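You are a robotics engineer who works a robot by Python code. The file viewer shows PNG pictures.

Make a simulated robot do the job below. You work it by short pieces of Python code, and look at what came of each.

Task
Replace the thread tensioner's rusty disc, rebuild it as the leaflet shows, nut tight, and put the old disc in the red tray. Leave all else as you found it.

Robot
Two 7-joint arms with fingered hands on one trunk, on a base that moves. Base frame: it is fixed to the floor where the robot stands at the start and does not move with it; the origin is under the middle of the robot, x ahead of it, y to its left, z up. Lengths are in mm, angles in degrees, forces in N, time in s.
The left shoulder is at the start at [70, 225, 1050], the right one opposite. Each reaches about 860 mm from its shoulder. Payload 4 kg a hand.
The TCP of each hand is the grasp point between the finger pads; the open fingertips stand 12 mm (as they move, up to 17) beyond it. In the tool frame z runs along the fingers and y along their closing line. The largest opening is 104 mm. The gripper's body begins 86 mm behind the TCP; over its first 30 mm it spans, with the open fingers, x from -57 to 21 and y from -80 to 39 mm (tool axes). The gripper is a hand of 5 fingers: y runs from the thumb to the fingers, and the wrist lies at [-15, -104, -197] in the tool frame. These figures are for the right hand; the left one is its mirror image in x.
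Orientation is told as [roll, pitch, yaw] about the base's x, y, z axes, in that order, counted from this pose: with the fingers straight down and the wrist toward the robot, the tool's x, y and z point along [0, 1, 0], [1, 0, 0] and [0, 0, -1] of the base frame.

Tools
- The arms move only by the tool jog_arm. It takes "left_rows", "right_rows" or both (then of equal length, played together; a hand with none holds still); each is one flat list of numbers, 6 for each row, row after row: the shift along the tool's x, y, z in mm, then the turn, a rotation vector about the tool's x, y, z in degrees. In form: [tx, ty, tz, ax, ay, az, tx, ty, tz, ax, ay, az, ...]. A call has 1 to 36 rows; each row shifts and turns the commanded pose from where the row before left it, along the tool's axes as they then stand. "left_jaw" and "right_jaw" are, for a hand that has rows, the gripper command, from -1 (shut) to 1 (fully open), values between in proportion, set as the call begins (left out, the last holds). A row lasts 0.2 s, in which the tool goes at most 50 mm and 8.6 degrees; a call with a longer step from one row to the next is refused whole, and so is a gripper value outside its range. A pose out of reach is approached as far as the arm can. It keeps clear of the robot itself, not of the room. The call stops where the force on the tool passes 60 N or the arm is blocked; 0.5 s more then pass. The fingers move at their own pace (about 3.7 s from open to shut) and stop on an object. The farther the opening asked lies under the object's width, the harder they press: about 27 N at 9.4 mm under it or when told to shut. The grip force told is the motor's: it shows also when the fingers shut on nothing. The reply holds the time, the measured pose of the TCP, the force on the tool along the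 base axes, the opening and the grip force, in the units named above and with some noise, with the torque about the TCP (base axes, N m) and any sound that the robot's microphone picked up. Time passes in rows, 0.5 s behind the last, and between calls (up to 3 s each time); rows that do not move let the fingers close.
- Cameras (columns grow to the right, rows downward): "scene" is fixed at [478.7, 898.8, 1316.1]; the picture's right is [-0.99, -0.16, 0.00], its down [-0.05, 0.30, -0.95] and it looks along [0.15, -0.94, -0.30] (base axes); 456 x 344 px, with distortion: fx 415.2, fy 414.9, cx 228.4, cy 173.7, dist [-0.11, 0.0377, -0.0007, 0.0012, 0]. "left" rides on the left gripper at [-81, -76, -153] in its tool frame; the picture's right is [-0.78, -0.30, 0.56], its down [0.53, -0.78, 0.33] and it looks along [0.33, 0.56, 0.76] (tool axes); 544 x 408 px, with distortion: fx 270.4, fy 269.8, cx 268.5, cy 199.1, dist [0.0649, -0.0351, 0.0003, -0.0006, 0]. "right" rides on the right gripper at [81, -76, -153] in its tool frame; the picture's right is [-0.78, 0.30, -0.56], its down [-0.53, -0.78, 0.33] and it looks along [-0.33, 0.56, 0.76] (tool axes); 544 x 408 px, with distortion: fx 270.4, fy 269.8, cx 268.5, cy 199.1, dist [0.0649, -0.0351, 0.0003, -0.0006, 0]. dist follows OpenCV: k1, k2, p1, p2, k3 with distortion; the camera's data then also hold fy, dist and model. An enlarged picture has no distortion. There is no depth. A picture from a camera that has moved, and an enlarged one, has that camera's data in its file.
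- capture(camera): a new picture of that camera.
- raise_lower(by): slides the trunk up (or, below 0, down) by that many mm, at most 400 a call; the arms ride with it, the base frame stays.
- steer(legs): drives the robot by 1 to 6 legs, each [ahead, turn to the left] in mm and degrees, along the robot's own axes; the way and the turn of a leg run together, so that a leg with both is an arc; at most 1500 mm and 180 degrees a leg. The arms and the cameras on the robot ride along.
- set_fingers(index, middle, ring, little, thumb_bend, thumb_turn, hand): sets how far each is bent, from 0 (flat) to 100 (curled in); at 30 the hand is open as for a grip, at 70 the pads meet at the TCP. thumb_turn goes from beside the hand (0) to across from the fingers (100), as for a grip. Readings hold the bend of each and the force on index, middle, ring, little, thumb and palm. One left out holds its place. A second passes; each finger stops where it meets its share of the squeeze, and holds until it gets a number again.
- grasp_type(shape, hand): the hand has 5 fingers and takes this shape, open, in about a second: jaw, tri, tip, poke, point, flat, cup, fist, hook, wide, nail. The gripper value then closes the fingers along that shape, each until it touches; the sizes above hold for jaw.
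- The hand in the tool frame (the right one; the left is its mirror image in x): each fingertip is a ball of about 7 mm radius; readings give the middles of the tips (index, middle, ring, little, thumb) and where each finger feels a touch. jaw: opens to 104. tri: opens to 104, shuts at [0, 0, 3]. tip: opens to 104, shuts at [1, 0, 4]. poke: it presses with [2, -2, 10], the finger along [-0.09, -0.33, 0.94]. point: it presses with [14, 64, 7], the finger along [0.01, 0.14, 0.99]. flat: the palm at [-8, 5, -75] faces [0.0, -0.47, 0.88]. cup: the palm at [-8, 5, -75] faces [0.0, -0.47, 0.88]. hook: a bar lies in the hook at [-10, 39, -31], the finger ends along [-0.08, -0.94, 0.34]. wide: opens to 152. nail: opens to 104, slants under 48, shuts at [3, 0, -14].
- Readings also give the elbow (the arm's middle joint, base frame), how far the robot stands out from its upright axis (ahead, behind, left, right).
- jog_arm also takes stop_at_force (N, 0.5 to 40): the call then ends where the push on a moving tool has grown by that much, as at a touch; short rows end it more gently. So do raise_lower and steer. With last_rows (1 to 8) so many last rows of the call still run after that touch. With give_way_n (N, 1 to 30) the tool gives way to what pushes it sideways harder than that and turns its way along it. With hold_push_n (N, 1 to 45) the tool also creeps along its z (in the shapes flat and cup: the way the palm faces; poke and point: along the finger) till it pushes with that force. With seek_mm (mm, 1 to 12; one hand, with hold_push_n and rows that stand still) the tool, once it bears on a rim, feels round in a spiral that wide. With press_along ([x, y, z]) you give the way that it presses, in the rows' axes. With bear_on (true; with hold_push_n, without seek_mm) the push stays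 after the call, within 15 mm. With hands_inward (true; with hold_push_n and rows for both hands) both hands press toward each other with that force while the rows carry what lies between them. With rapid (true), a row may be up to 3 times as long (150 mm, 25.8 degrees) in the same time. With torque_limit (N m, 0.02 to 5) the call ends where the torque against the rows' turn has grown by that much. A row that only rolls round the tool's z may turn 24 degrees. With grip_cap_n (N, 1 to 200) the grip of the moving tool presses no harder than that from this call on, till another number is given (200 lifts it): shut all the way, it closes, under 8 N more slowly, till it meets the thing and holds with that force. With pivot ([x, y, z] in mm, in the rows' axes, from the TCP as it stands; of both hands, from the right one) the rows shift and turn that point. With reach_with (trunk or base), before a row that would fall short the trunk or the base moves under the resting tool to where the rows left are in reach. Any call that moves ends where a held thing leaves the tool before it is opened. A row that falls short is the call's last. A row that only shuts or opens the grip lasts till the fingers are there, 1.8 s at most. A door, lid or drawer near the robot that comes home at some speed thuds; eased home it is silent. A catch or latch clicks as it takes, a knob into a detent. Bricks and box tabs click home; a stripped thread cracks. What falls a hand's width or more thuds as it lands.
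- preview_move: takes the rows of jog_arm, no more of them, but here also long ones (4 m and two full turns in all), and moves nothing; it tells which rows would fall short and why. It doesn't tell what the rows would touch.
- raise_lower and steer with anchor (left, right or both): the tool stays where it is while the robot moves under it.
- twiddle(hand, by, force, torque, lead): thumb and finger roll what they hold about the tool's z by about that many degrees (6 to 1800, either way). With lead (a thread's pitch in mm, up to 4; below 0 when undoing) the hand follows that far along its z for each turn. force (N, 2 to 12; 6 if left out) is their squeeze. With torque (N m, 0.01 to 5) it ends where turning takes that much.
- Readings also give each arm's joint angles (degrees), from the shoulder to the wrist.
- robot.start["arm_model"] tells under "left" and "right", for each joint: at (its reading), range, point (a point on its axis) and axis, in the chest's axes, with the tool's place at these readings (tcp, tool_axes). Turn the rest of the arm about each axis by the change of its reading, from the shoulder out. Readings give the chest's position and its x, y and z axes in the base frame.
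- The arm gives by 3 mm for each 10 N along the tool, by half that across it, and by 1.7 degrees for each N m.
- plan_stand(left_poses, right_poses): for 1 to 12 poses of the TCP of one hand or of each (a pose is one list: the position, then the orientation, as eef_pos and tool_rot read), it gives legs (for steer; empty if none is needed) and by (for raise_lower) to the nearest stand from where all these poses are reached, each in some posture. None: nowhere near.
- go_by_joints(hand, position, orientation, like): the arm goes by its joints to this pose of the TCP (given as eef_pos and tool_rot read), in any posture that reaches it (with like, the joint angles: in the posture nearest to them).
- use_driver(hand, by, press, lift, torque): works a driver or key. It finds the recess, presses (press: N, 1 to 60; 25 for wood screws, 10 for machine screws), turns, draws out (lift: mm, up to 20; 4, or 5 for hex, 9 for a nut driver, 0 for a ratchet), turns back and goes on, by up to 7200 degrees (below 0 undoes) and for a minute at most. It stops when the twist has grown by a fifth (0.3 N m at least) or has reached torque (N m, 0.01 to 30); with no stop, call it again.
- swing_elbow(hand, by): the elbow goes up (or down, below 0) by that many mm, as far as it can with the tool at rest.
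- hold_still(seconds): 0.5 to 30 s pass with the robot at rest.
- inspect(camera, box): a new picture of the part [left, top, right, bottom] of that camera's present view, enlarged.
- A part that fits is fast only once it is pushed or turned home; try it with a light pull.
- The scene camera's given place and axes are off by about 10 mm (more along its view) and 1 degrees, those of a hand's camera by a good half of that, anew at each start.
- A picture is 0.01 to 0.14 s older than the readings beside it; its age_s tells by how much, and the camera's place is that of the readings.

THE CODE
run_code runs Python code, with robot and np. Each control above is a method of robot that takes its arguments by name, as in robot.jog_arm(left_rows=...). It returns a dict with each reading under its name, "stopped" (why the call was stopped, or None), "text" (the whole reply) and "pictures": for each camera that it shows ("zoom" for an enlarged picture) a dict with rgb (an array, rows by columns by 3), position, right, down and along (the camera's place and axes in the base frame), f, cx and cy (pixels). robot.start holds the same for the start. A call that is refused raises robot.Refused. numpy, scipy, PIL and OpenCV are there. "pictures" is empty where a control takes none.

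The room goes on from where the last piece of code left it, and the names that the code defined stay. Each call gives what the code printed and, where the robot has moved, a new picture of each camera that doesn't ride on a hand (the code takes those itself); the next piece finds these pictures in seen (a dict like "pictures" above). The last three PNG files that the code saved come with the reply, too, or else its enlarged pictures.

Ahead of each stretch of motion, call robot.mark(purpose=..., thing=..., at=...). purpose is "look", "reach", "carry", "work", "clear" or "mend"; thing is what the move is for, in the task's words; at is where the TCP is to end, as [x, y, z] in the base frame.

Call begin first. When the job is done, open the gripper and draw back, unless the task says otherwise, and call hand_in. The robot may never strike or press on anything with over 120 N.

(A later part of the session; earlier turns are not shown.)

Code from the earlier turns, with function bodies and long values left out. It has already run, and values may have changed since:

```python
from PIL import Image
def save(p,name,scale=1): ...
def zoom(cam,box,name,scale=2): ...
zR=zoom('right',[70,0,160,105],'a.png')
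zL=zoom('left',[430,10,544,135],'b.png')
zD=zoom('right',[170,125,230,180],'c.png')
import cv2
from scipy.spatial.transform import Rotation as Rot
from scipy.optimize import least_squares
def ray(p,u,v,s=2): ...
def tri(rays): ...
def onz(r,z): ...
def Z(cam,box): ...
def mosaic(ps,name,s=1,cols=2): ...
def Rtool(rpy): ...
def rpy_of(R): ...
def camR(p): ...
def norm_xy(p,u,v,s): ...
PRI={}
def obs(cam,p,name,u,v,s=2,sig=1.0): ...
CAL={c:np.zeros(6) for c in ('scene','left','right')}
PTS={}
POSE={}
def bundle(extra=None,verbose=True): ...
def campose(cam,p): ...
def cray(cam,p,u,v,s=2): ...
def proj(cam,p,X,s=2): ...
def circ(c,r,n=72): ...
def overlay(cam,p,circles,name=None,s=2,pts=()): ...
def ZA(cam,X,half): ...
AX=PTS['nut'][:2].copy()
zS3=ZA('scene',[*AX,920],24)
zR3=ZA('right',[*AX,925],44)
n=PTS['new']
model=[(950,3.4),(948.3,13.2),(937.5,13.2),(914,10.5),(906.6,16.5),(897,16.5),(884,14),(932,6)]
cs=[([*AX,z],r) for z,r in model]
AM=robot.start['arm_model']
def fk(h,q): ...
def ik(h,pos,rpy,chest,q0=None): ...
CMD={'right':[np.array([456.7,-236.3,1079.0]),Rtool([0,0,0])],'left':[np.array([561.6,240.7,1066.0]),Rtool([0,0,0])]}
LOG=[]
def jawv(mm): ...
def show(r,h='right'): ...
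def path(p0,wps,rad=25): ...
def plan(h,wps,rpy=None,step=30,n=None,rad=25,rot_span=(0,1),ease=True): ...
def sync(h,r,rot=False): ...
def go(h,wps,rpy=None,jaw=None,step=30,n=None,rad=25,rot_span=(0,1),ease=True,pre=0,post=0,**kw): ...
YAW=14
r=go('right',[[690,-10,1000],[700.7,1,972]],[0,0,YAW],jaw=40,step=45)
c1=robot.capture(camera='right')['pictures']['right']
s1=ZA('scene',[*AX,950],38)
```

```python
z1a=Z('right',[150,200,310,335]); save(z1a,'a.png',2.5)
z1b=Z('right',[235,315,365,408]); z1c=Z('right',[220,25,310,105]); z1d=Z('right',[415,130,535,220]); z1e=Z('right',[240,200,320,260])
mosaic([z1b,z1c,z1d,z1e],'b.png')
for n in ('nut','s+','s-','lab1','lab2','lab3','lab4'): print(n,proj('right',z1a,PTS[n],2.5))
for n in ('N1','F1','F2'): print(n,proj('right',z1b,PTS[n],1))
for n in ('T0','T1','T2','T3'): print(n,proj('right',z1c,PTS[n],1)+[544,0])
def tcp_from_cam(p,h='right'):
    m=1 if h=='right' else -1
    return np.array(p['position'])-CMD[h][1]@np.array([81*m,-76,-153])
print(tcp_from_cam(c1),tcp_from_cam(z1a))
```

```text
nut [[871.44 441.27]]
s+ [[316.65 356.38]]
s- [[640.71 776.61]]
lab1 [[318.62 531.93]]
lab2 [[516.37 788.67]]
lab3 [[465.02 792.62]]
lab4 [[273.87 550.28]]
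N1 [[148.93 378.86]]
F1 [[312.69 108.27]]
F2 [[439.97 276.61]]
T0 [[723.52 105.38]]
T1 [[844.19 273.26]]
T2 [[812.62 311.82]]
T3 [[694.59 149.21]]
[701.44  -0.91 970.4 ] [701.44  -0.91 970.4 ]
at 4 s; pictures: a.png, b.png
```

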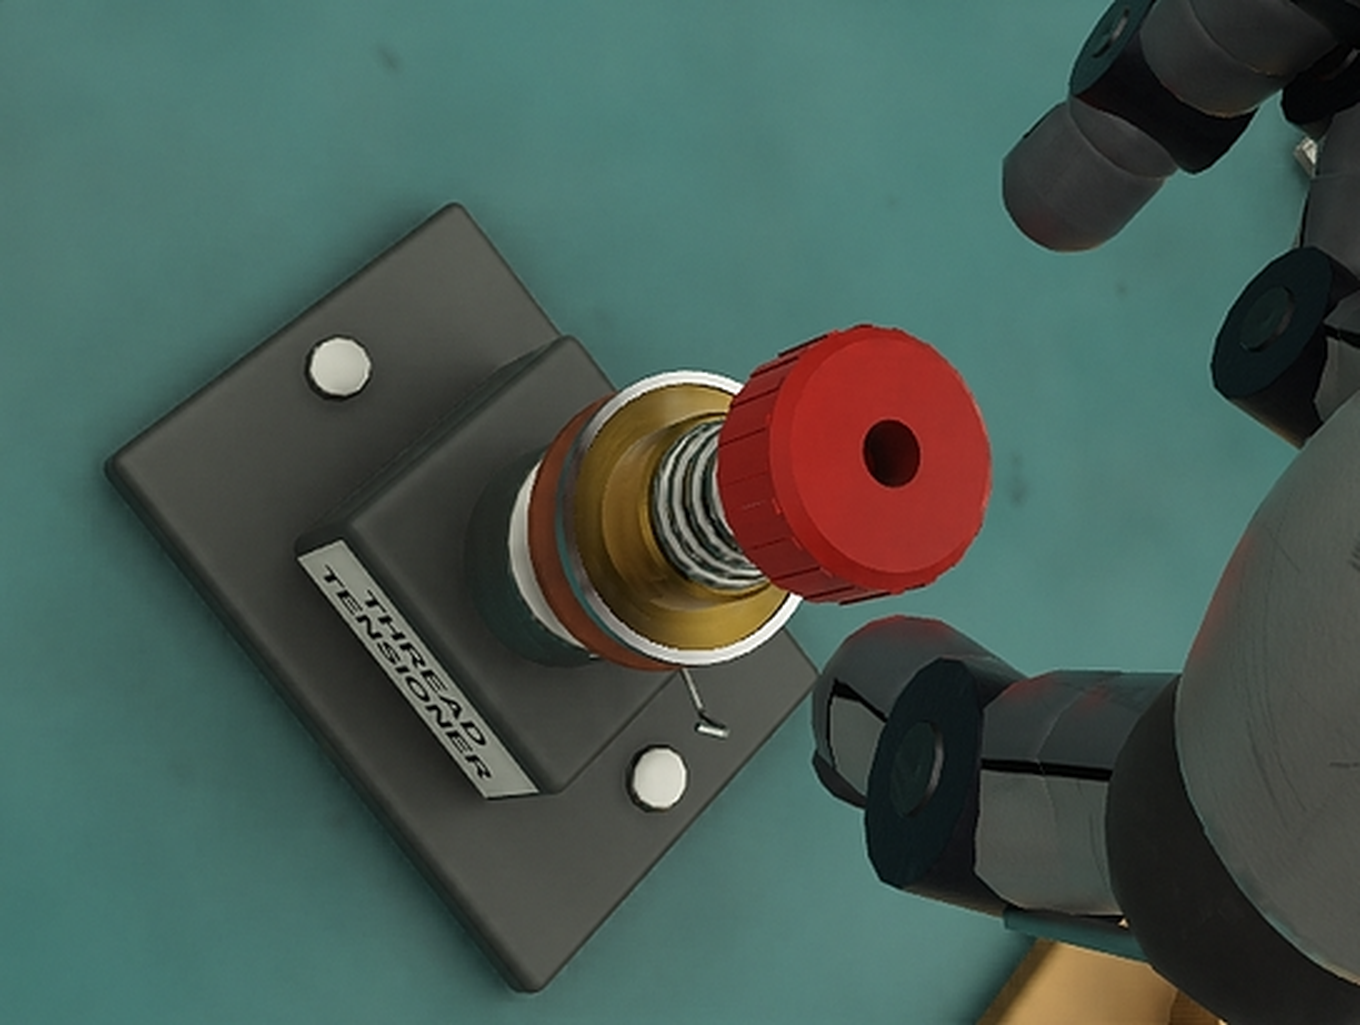

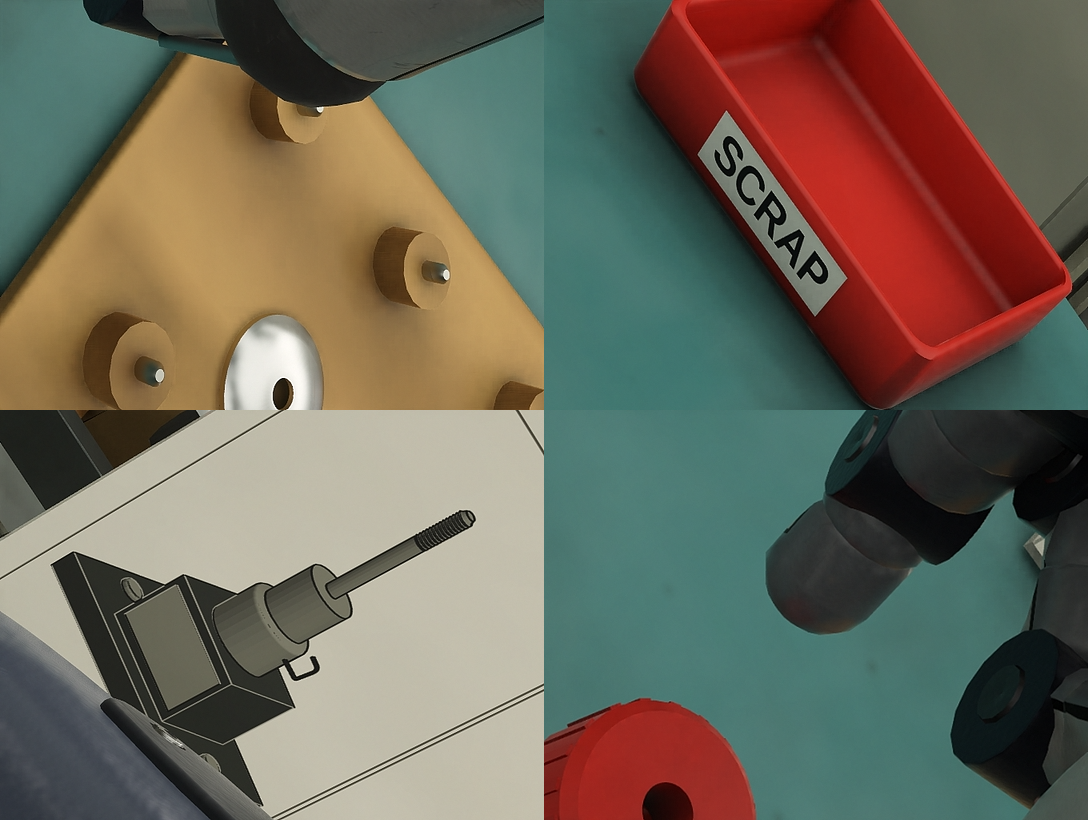

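```python
for n,uv in {'nut':(891,453),'s+':(341,367),'s-':(660,778),'lab1':(343,540),'lab2':(538,794),'lab3':(485,797),'lab4':(298,558)}.items(): obs('right',z1a,n,*uv,s=2.5,sig=.7)
for n,uv in {'N1':(159,375),'F1':(320,109),'F2':(446,274),'new':(283,394)}.items(): obs('right',z1b,n,*uv,s=1)
for n,uv in {'T0':(726-544,111),'T1':(847-544,277),'T2':(815-544,316),'T3':(698-544,154)}.items(): obs('right',z1c,n,*uv,s=1)
Rc=np.array([[-0.7768,0.2956,-0.5561],[-0.5348,-0.7767,0.3328],[-0.3342,0.555,0.7618]]).T
Rc=Rtool([0,0,0]).T@camR(zR)
def toolpose(p,h='right'):
    Rt=camR(p)@Rc.T; return np.array(p['position'])-Rt@np.array([81,-76,-153]),Rt
t,Rt=toolpose(z1a); print(t,rpy_of(Rt))
t=(t+np.array([701.6,0.3,971.9]))/2
PRI['r1_tip0']=(t+Rt@[0,26.9,3.8],0.6); PRI['r1_tip4']=(t+Rt@[0,-27.6,3.6],0.6)
obs('right',z1e,'r1_tip0',824-544,577-410,s=1,sig=3)
obs('right',z1a,'r1_tip4',900,702,s=2.5,sig=3)
obs('scene',s1,'r1_tip0',316,265,sig=1.2)
bundle()
```

```text
[701.68  -1.68 970.86] [-0.21 -0.12 13.82]
scene [ -4.07  -1.85 -15.47   0.46  -0.59   0.57] [2.26 1.83 3.19 0.11 0.13 0.13]
left [-3.46  3.36  6.3   0.2   0.62 -0.36] [0.8  0.79 0.91 0.14 0.15 0.11]
right [-3.46 -4.7  -6.12 -0.15 -0.22  0.18] [0.63 0.63 0.82 0.13 0.14 0.09]
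F1 [ 721.5  -136.33  866.1 ] [0.85 0.65 0.84]
F2 [ 711.05 -195.08  866.1 ] [0.9  0.74 0.84]
F3 [ 700.14 -254.1   866.1 ] [1.05 0.83 0.84]
N1 [ 647.9  -122.39  866.1 ] [0.76 0.58 0.83]
N2 [ 636.99 -181.26  866.1 ] [0.87 0.69 0.84]
N3 [ 626.35 -240.52  866.1 ] [0.95 0.76 0.84]
T0 [1001.05  172.25  864.62] [1.58 0.82 1.26]
T1 [991.74 113.31 864.64] [1.54 0.79 1.26]
T2 [991.81 113.13 846.82] [1.55 0.81 1.3 ]
T3 [1001.33  172.29  846.8 ] [1.59 0.84 1.3 ]
lab1 [684.49  23.15 868.09] [0.66 0.52 0.8 ]
lab2 [677.   -16.13 868.08] [0.67 0.54 0.8 ]
lab3 [677.43 -16.28 849.82] [0.7  0.56 0.83]
lab4 [684.6   23.16 849.84] [0.69 0.54 0.83]
leafL [867.95 -78.52 842.99] [2.65 1.28 2.32]
new [ 664.57 -168.8   852.45] [0.85 0.71 0.91]
nut [700.58   0.17 950.93] [0.6  0.47 0.71]
s+ [707.29  35.51 848.8 ] [0.72 0.54 0.85]
s- [694.33 -35.57 848.79] [0.73 0.59 0.85]
rms 0.43945239819672965 []
at 4 s; pictures: none, as the robot has not moved
```

```python
AX=np.array([700.7,0.1])
mid=(PTS['r1_tip0']+PTS['r1_tip4'])/2; print(PTS['r1_tip0'],PTS['r1_tip4'],mid)
OFF=np.array([mid[0],mid[1],mid[2]+3.7])-CMD['right'][0]; print(OFF)
r=go('right',np.array([*AX,948.3])-OFF,step=12)
def look(z,name='a.png',xy=None,cs=(),hs=30,hr=45,pts=(),h='right'):
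    xy=AX if xy is None else xy
    a=ZA('scene',[*xy,z],hs); b=ZA(h,[*xy,z],hr)
    A=overlay('scene',a,cs,pts=pts); B=overlay(h,b,cs,pts=pts)
    Image.fromarray(A).save('a.png'); Image.fromarray(B).save('b.png'); return a,b
a,b=look(940,cs=[([*AX,950.9],3.4),([*AX,949.2],13.2)])
print(toolpose(b)[0])
```

```text
[727.35   5.71 967.46] [674.87  -7.01 967.61] [701.11  -0.65 967.53]
[ 0.41 -1.65 -0.77]
stopped: None t 4.7
  right_eef_pos [700.8, 1.3, 950.2]
  right_tool_rot [-0.2, -0.2, 13.7]
  right_contact_force [-0.1, 0.0, -0.2]
  right_moment [-0.03, 0.0, 0.02]
  right_finger_gap 39.6
  right_gripper_force 0.2
  right_bend [54.0, 93.0, 95.0, 96.0, 55.0, 100.0]
  right_finger forces [0.0, 0.1, 0.0, 0.1, 0.0, 0.0]
  right_fingertips [[-0.1, 26.3, 3.9], [-8.7, -3.8, -46.8], [-25.0, -6.7, -55.1], [-35.3, -8.6, -62.0], [0.2, -27.9, 3.7]]
  right_joint angles [92.3, 9.2, -74.3, 60.8, 61.6, -75.3, 37.3]
  right joints allow a turn about the tool's z of [60.0, -60.0]
  cmd [700.29   1.75 949.07] [ 0.  0. 14.]
[701.86   1.61 949.81]
at 5 s; pictures: scene, a.png, b.png
```

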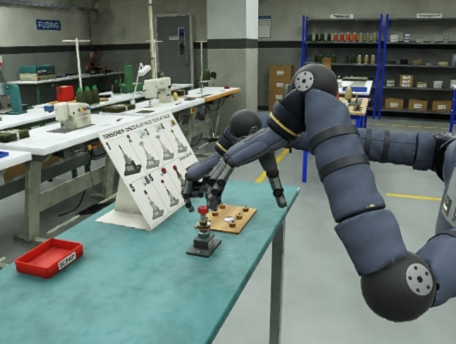

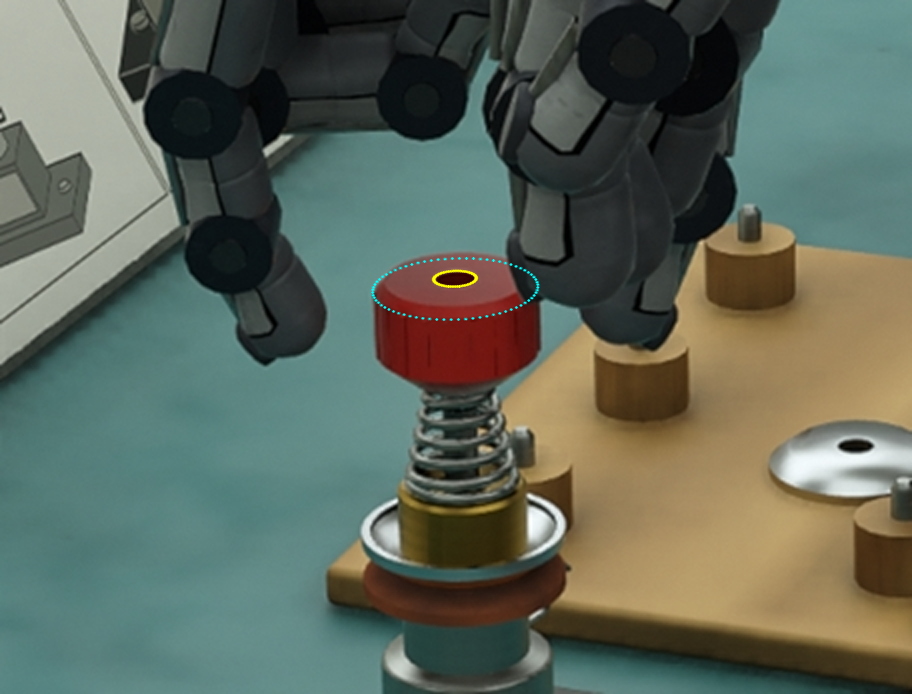

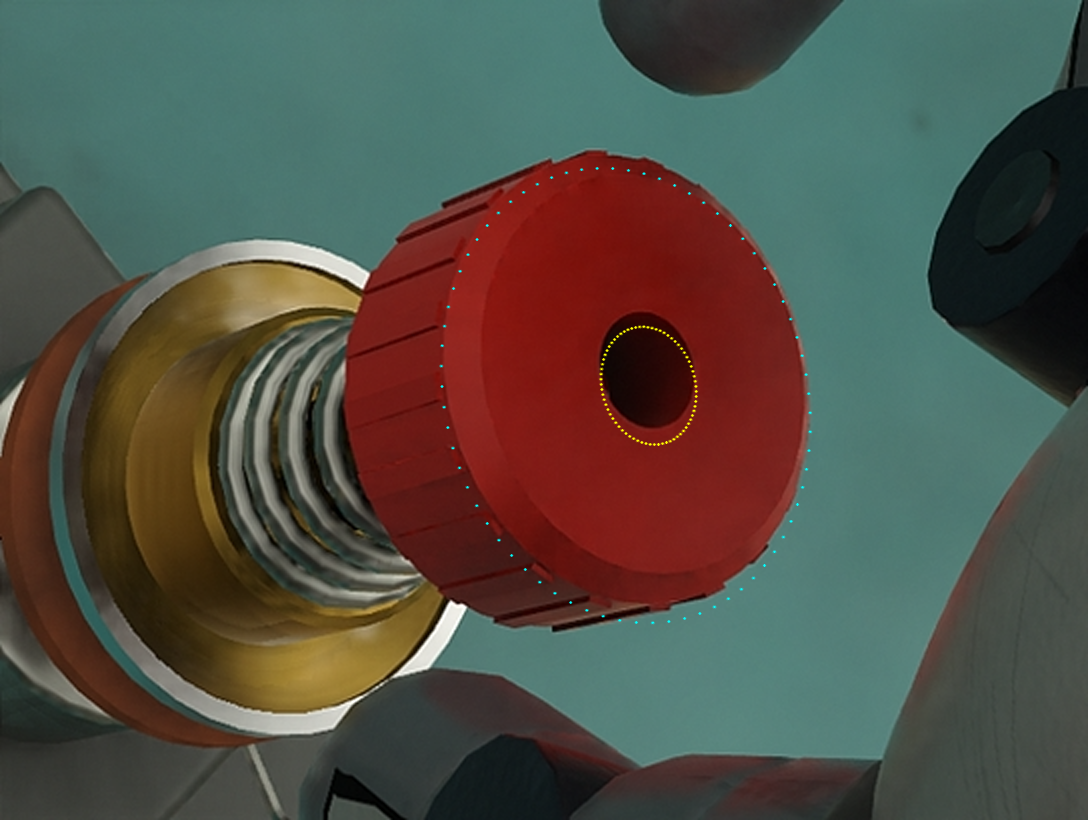

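```python
RcL=Rtool([0,0,0]).T@camR(zL)
def camtool(h):
    Rn=Rc if h=='right' else RcL; c=CAL[h]
    return np.array([81 if h=='right' else -81,-76,-153])+Rn@c[:3], Rn@Rot.from_rotvec(np.radians(c[3:])).as_matrix()
def tray_(p,u,v,s=2,h='right'):
    t,R=camtool(h); d=R@np.r_[norm_xy(p,u,v,s),1]; return t,d/np.linalg.norm(d)
def tproj(p,X,s=2,h='right'):
    t,R=camtool(h); q=(np.atleast_2d(X)-t)@R; return (q[:,:2]/q[:,2:]*p['f']+[p['cx'],p['cy']]+.5)*s-.5
def onplane(r,X0,n):
    o,d=r; n=np.array(n,float); return o+d*((np.array(X0)-o)@n)/(d@n)
print('nut in tool',onz(tray_(b,647,370),-1.2))
print(tproj(b,[[0,26.9,3.8],[0,-27.6,3.7]]))
nx=CMD['right'][1][:,0]
print(onplane(cray('scene',a,284,315),[*AX,0],nx),onplane(cray('scene',a,625,300),[*AX,0],nx))
c=robot.capture(camera='right')['pictures']['right']; save(c,'a.png',1)
save(Z('right',[484,125,544,170]),'b.png',2)
```

```text
nut in tool [-0.73 -0.78 -1.2 ]
[[713.91  -8.61]
 [448.88 817.07]]
[727.27   6.73 945.79] [674.33  -6.48 945.96]
at 5 s; pictures: a.png, b.png
```

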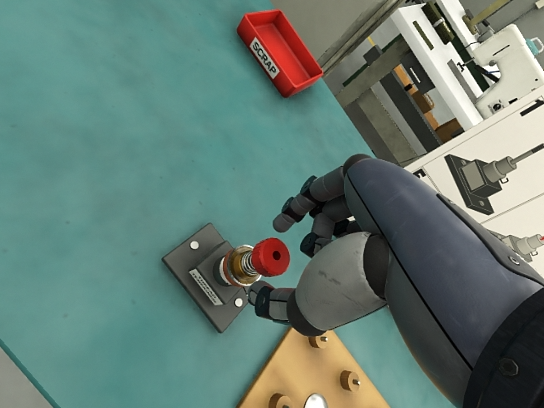

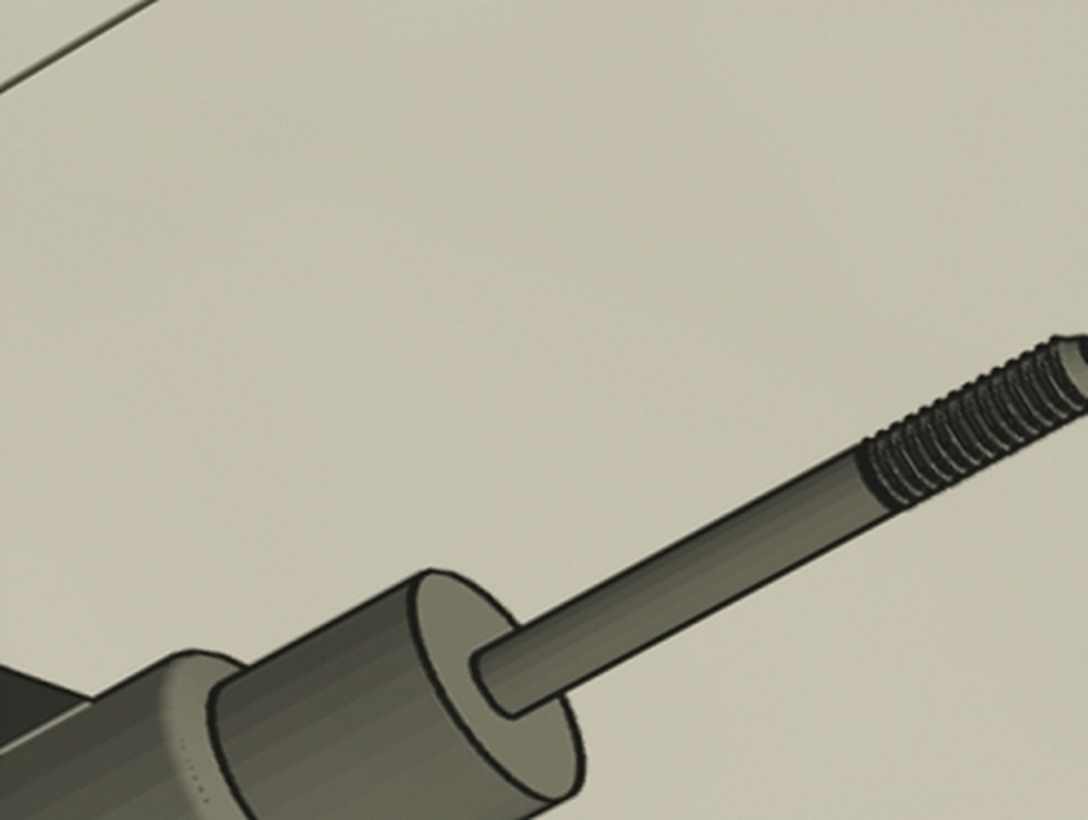

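```python
robot.mark(purpose='work',thing='nut',at=[700.7,0.1,952])
r=robot.twiddle(hand='right',by=-720,lead=-1.0); print(r['text'][:0]); show(r)
a,b=look(940,cs=[([*AX,950.9],3.4)])
```

```text
stopped: None t 72.4
  right_eef_pos [700.3, 1.7, 949.7]
  right_tool_rot [0.2, -0.3, 53.4]
  right_contact_force [-0.3, 0.0, -0.9]
  right_mean force [0.08, 0.06, -0.26]
  right_moment [0.03, -0.03, 0.01]
  right_finger_gap 27.2
  right_gripper_force 0.1
  right_bend [57.0, 94.0, 97.0, 97.0, 60.0, 100.0]
  right_finger forces [0.1, 0.1, 0.0, 0.0, 0.0, 0.1]
  right_fingertips [[0.4, 21.9, 3.4], [-8.9, -4.8, -48.5], [-25.6, -6.3, -57.8], [-37.1, -7.3, -64.4], [-0.4, -23.6, 2.1]]
  right_joint angles [84.0, 4.1, -47.4, 47.1, 66.9, -79.7, -19.0]
  fingers rolled -460.0
  strokes 8
  cmd [700.29   1.75 949.07] [ 0.  0. 14.]
at 72 s; pictures: scene, a.png, b.png
```

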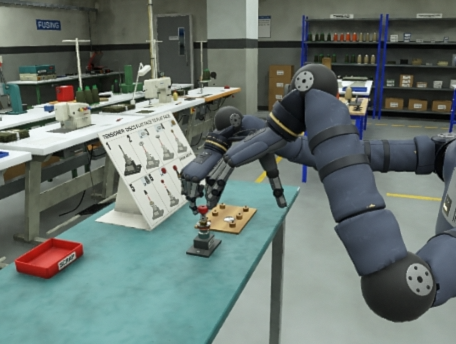

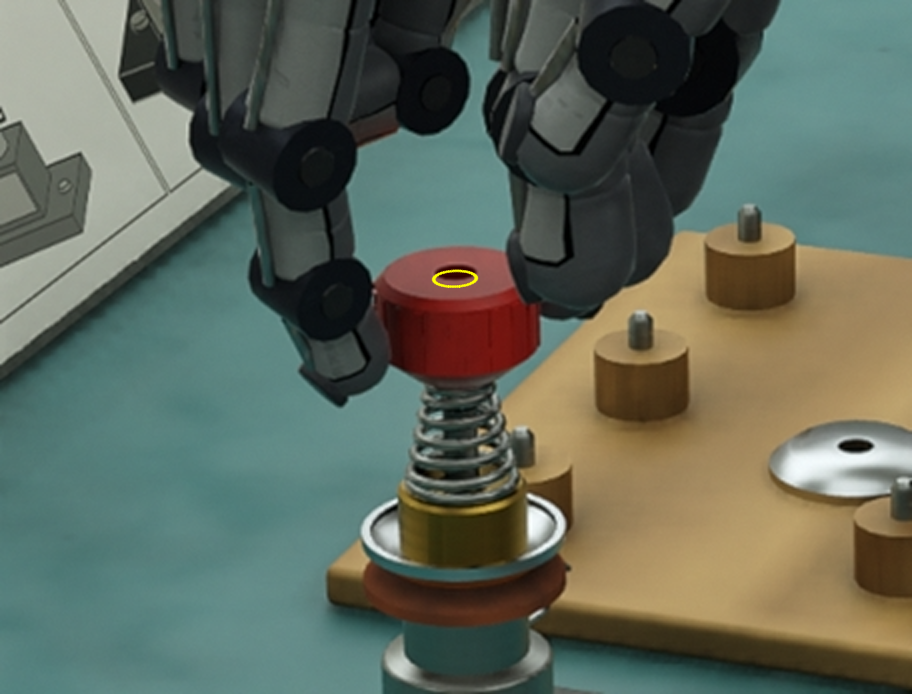

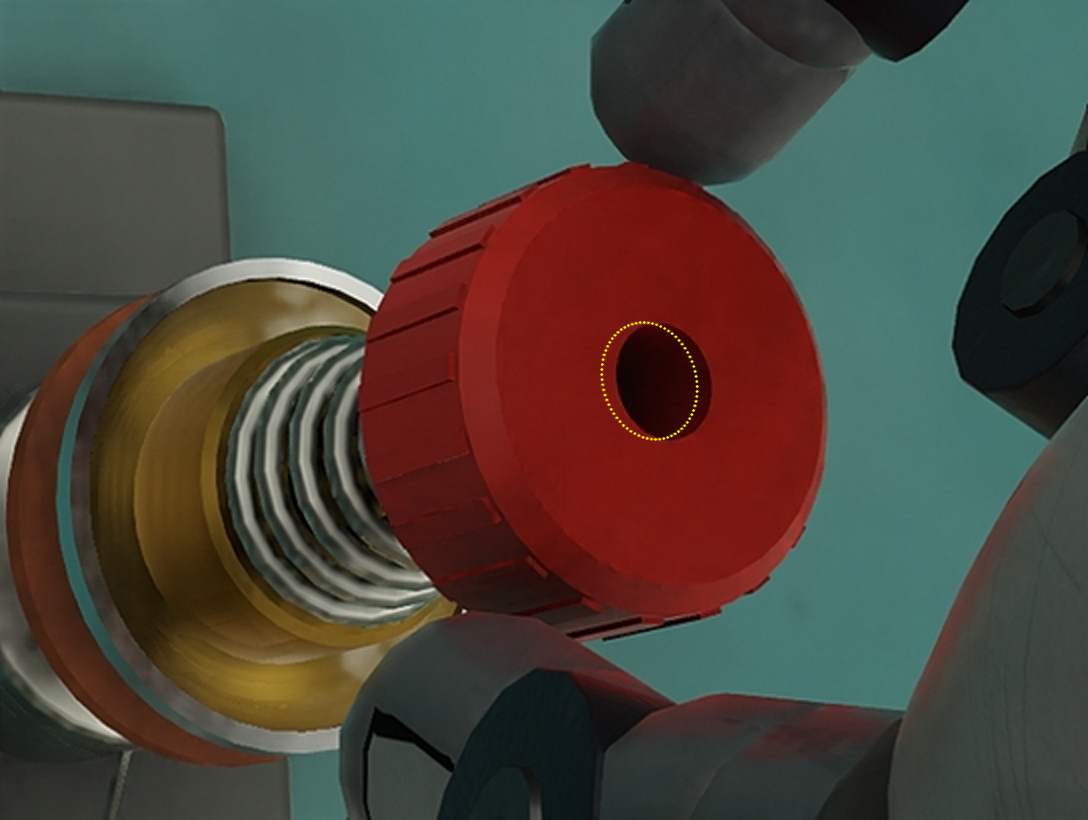

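```python
print(r['text'])
```

```text
time_s: 72.4
left_eef_pos: [562.1, 240.7, 1066.2]
left_tool_rot: [-0.1, 0.0, 0.0]
left_contact_force: [-0.9, 0.4, -0.5]
left_mean force: [0.21, 0.11, 0.08]
left_moment: [-0.03, 0.01, 0.01]
left_finger_gap: 103.9
left_gripper_force: 0.1
left_shape: jaw
left_bend: [30.0, 30.0, 30.0, 30.0, 30.0, 97.0]
left_finger forces: [0.1, 0.0, 0.0, 0.1, 0.0, 0.0]
left_fingertips: [[-5.5, 58.3, 3.0], [10.9, 58.2, 3.7], [29.0, 60.1, -0.3], [43.3, 57.5, -19.2], [-0.1, -58.9, 0.9]]
left_joint angles: [80.9, 36.7, -34.0, 99.6, 55.4, -115.2, 36.8]
left_elbow: [341.8, 413.3, 1023.6]
right_eef_pos: [700.3, 1.7, 949.7]
right_tool_rot: [0.2, -0.3, 53.4]
right_contact_force: [-0.3, 0.0, -0.9]
right_mean force: [0.08, 0.06, -0.26]
right_moment: [0.03, -0.03, 0.01]
right_finger_gap: 27.2
right_gripper_force: 0.1
right_shape: tip
right_bend: [57.0, 94.0, 97.0, 97.0, 60.0, 100.0]
right_finger forces: [0.1, 0.1, 0.0, 0.0, 0.0, 0.1]
right_fingertips: [[0.4, 21.9, 3.4], [-8.9, -4.8, -48.5], [-25.6, -6.3, -57.8], [-37.1, -7.3, -64.4], [-0.4, -23.6, 2.1]]
right_joint angles: [84.0, 4.1, -47.4, 47.1, 66.9, -79.7, -19.0]
right_elbow: [400.4, -235.3, 1026.7]
trunk travel left (down, up): [-544.0, 396.0]
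robot x, y, heading: [-0.7, 1.3, -0.4]
stands out: [764.0, 270.0, 494.0, 314.0]
chest position: [0.4, 0.5, 1049.0]
chest axes: [[1.0, 0.0, -0.0002], [0.0, 1.0, -0.0001], [0.0002, 0.0001, 1.0]]
fingers rolled: -460.0
strokes: 8
at 72 s; pictures: none, as the robot has not moved
```

```python
r=robot.twiddle(hand='right',by=-1800,lead=-1.0); show(r)
a,b=look(940,cs=[([*AX,950.9],3.4)])
```

```text
stopped: None t 135.7
  right_eef_pos [699.6, 1.5, 950.4]
  right_tool_rot [0.2, 0.3, 52.8]
  right_contact_force [0.1, -0.5, -0.1]
  right_mean force [-0.39, 0.13, -0.63]
  right_moment [0.0, 0.0, 0.01]
  right_finger_gap 26.1
  right_gripper_force 0.1
  right_bend [59.0, 96.0, 98.0, 99.0, 60.0, 100.0]
  right_finger forces [0.0, 0.0, 0.0, 0.0, 0.0, 0.0]
  right_fingertips [[0.3, 20.8, 4.5], [-9.3, -3.3, -52.2], [-25.0, -7.8, -58.3], [-36.8, -7.9, -65.0], [0.8, -22.3, 3.1]]
  right_joint angles [81.5, 0.7, -37.2, 46.6, 57.0, -84.0, -20.7]
  fingers rolled -420.0
  strokes 7
  cmd [700.29   1.75 949.07] [ 0.  0. 14.]
at 136 s; pictures: scene, a.png, b.png
```

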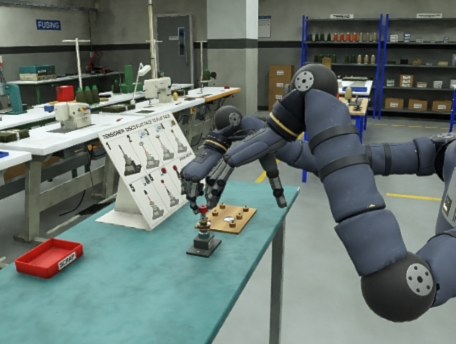

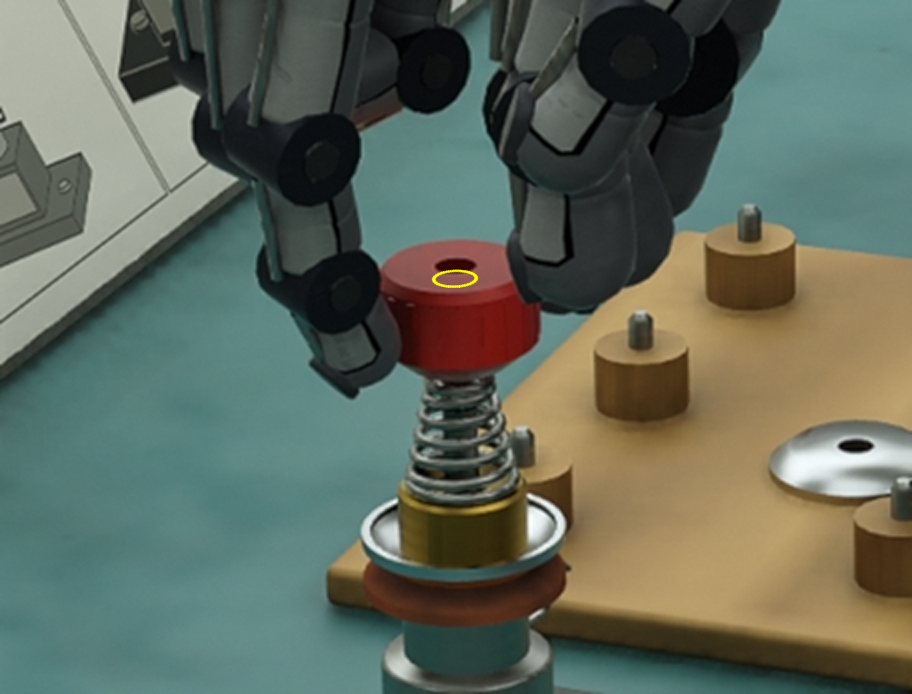

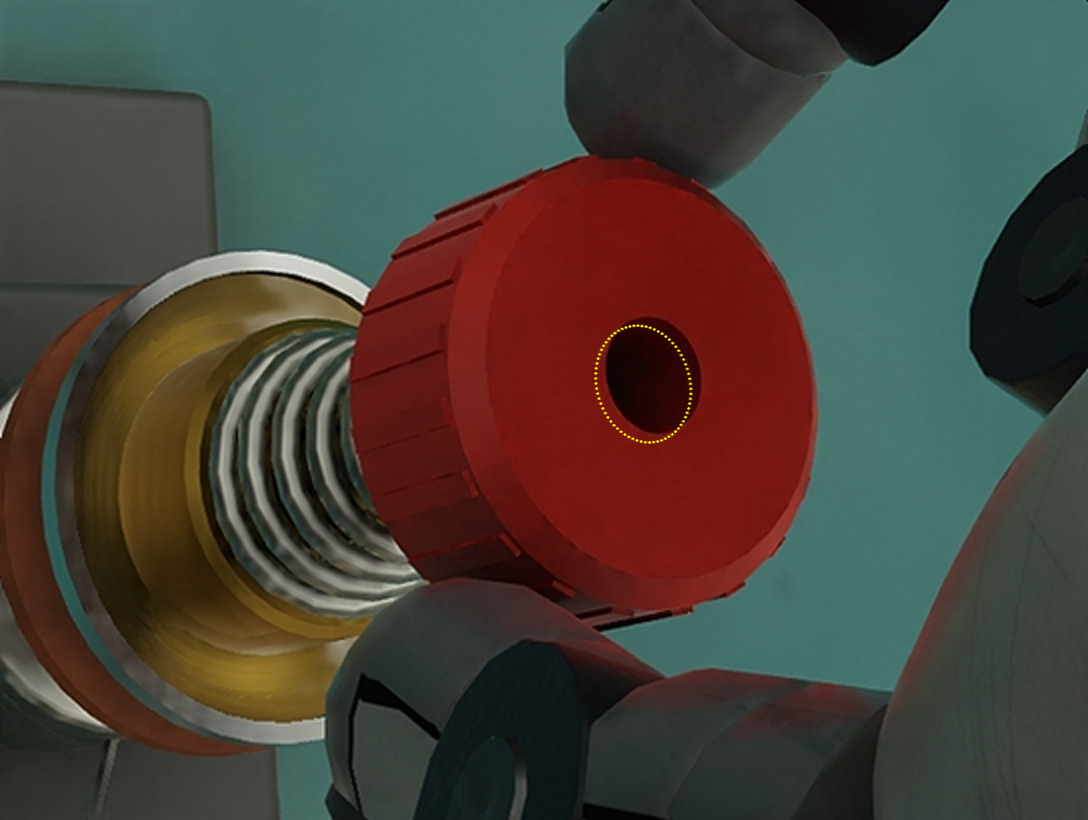

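```python
r=robot.twiddle(hand='right',by=-1800,lead=-1.0); show(r)
a,b=look(940,cs=[([*AX,950.9],3.4)])
```

```text
stopped: None t 198.7
  right_eef_pos [698.5, -0.1, 952.5]
  right_tool_rot [0.7, 0.1, 53.2]
  right_contact_force [-0.6, -0.8, 0.2]
  right_mean force [0.89, -0.37, -0.13]
  right_moment [-0.02, 0.01, -0.01]
  right_finger_gap 29.0
  right_gripper_force 0.1
  right_bend [58.0, 96.0, 98.0, 98.0, 59.0, 100.0]
  right_finger forces [0.0, 0.0, 0.0, 0.0, 0.1, 0.1]
  right_fingertips [[0.0, 21.7, 4.5], [-9.3, -4.6, -51.6], [-24.7, -8.2, -59.8], [-36.8, -7.9, -65.0], [0.0, -23.4, 2.9]]
  right_joint angles [80.1, -1.4, -30.6, 46.4, 51.4, -86.4, -22.7]
  fingers rolled -420.0
  strokes 7
  cmd [700.29   1.75 949.07] [ 0.  0. 14.]
at 199 s; pictures: scene, a.png, b.png
```

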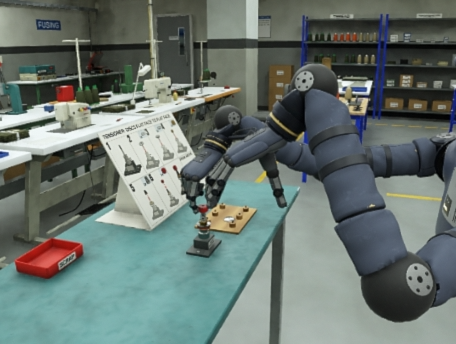

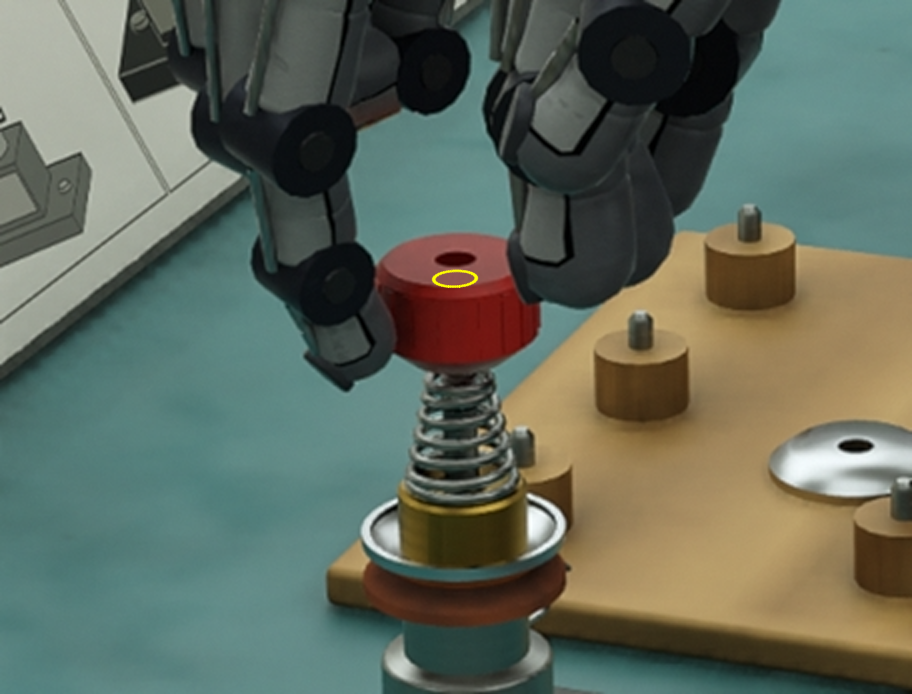

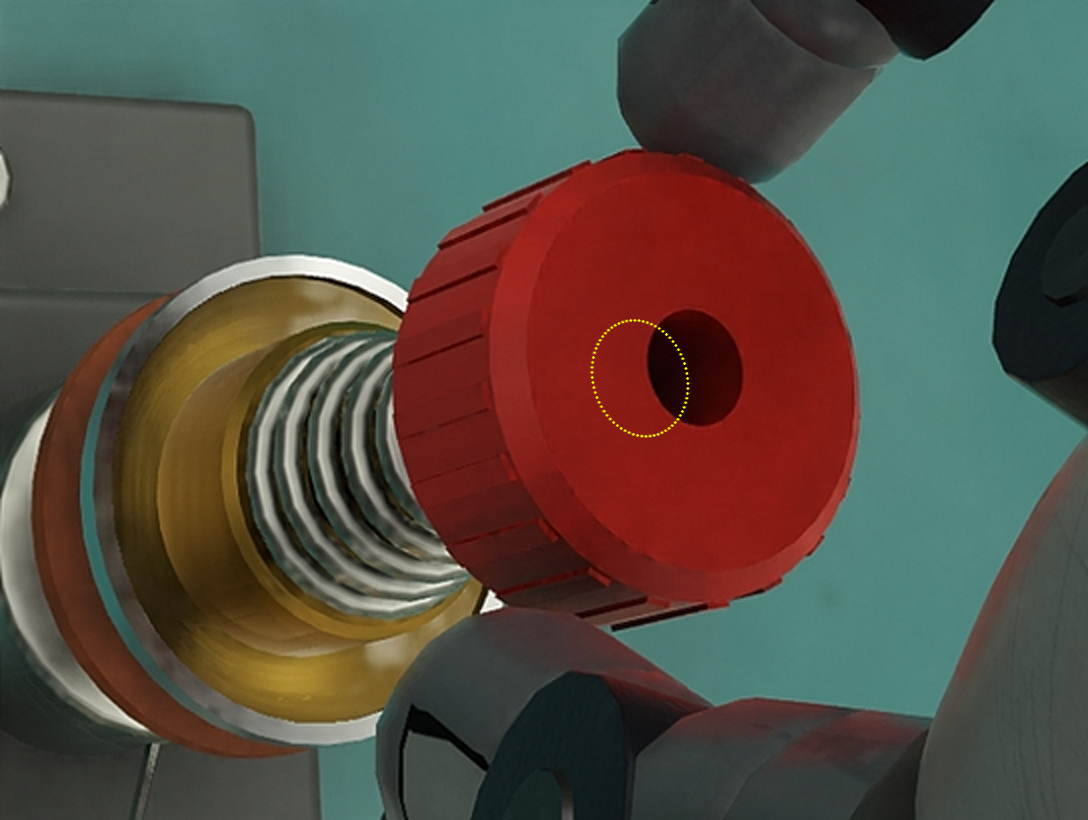

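```python
q=onz(tray_(b,695,367),952.3-954.3); print('nut in tool',q, toolpose(b)[0])
if np.hypot(q[0],q[1]+.5)<2.5:
    r=robot.twiddle(hand='right',by=-1800,lead=-1.0); show(r)
    a,b=look(940,cs=[([*AX,950.9],3.4)])
```

```text
nut in tool [-0.51  0.71 -2.  ] [701.29  -0.44 952.51]
stopped: it has come off its thread and is still held t 233.2
  right_eef_pos [701.1, 0.8, 959.3]
  right_tool_rot [1.2, -0.1, 52.9]
  right_contact_force [0.2, 0.3, 0.0]
  right_moment [-0.01, -0.01, 0.01]
  right_finger_gap 20.1
  right_gripper_force 9.4
  right_bend [62.0, 100.0, 100.0, 100.0, 61.0, 100.0]
  right_finger forces [9.2, 0.0, 0.0, 0.0, 9.1, 0.0]
  right_fingertips [[-0.8, 16.8, 3.5], [-7.7, -2.0, -57.7], [-25.3, -5.0, -65.1], [-37.3, -6.7, -70.7], [-0.5, -19.1, 2.5]]
  right_touch [[-0.1, 11.9, 3.6], None, None, None, [1.0, -14.0, 2.7]]
  right_joint angles [81.2, -1.8, -30.1, 45.2, 51.5, -86.6, -22.6]
  fingers rolled -240.0
  strokes 4
  cmd [700.29   1.75 949.07] [ 0.  0. 14.]
at 233 s; pictures: scene, a.png, b.png
```

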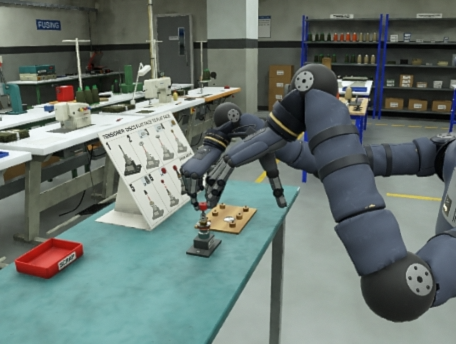

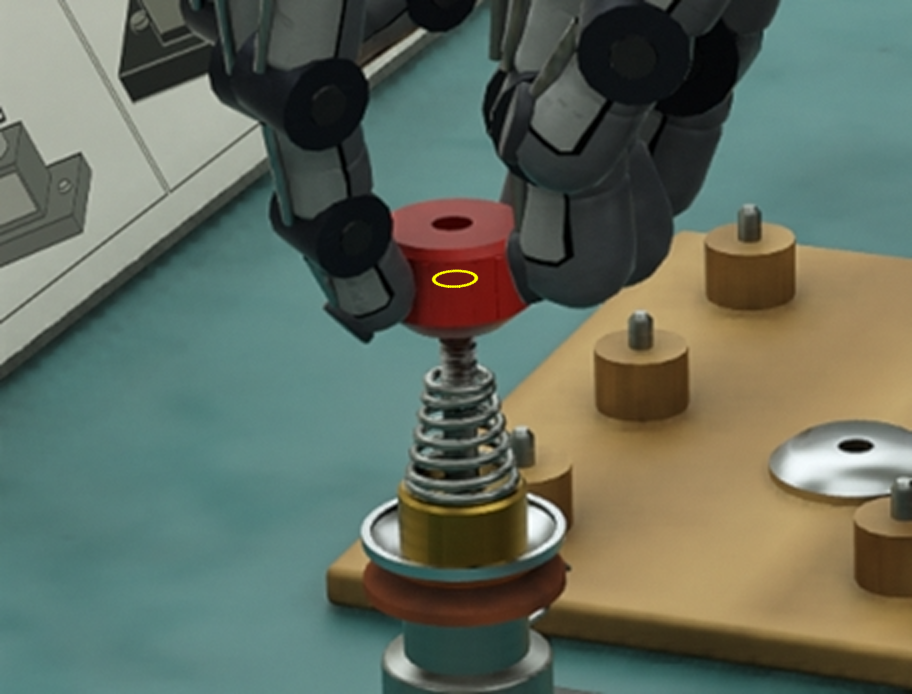

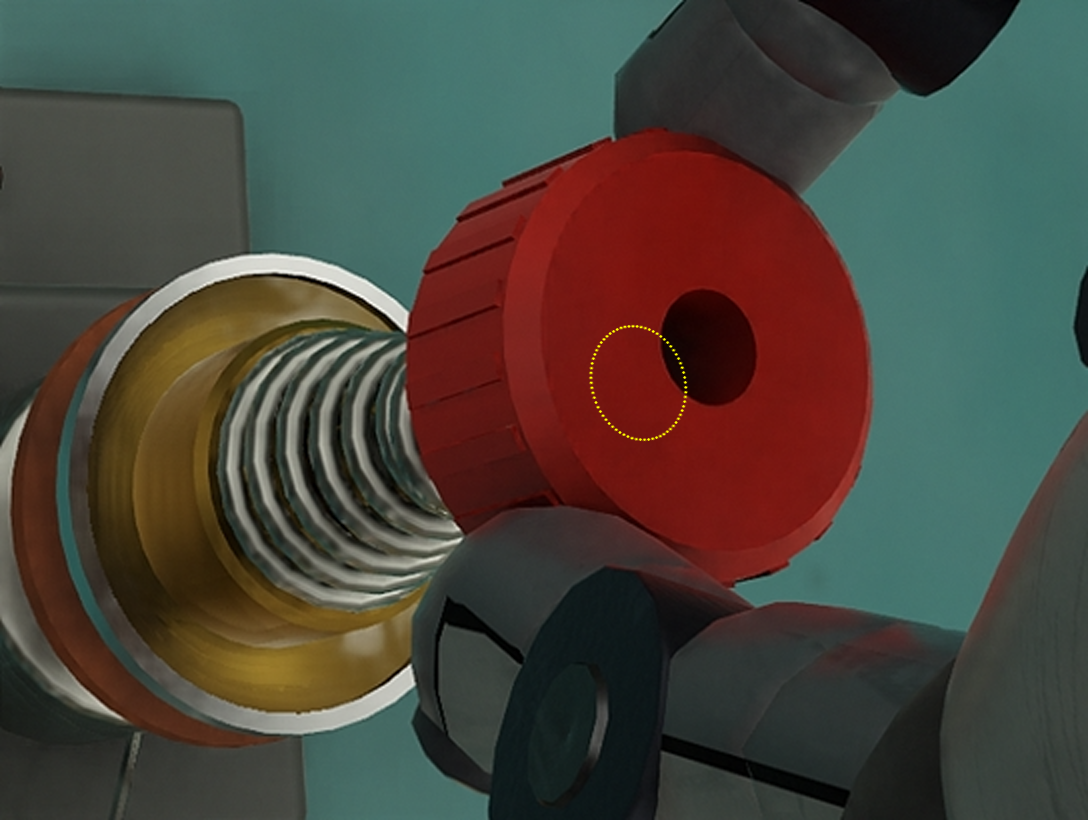

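```python
sync('right',r,rot=True); CMD['right'][0]=(CMD['right'][0]+toolpose(b)[0])/2
Xn=onplane(cray('scene',a,452,223),[*AX,0],nx); print(Xn,CMD['right'][0])
qn=onz(tray_(b,709,347),CMD['right'][0][2]-Xn[2]); print(qn)
d=CMD['right'][1]@qn
tgt=np.array([*PTS['F3'][:2],889])-d
p0=CMD['right'][0]
robot.mark(purpose='carry',thing='nut',at=[float(tgt[0]),float(tgt[1]),876])
r=go('right',[p0+[0,0,25],[tgt[0],tgt[1],940],tgt],step=40,rad=[15,40])
a,b=look(875,xy=PTS['F3'][:2],cs=[([*PTS['F3'][:2],889],3.4),([*PTS['F3'][:2],860.1],9)],hs=26); print(toolpose(b)[0])
```

```text
[700.81   0.13 960.35] [700.57   1.   958.61]
[-0.31 -0.37 -1.75]
stopped: None t 236.1
  right_eef_pos [698.2, -256.4, 887.8]
  right_tool_rot [1.2, -0.1, 52.9]
  right_contact_force [1.3, -0.6, -0.1]
  right_moment [0.0, -0.04, -0.03]
  right_finger_gap 16.0
  right_gripper_force 12.1
  right_bend [63.0, 100.0, 100.0, 100.0, 62.0, 100.0]
  right_finger forces [17.9, 0.0, 0.0, 0.0, 17.5, 0.1]
  right_fingertips [[0.3, 15.5, 3.9], [-7.6, -1.8, -58.4], [-25.5, -4.1, -65.9], [-37.0, -4.5, -70.9], [-5.5, -18.8, 2.8]]
  right_touch [[-1.2, 10.2, 3.5], None, None, None, [-3.7, -13.5, 2.3]]
  right_joint angles [70.7, 23.7, -24.0, 50.7, 62.7, -90.8, -43.5]
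  right joints allow a turn about the tool's z of [150.0, -20.0]
  cmd [ 700.09 -253.6   887.26] [ 1.2 -0.1 52.9]
[ 699.35 -255.66  886.8 ]
at 236 s; pictures: scene, a.png, b.png
```

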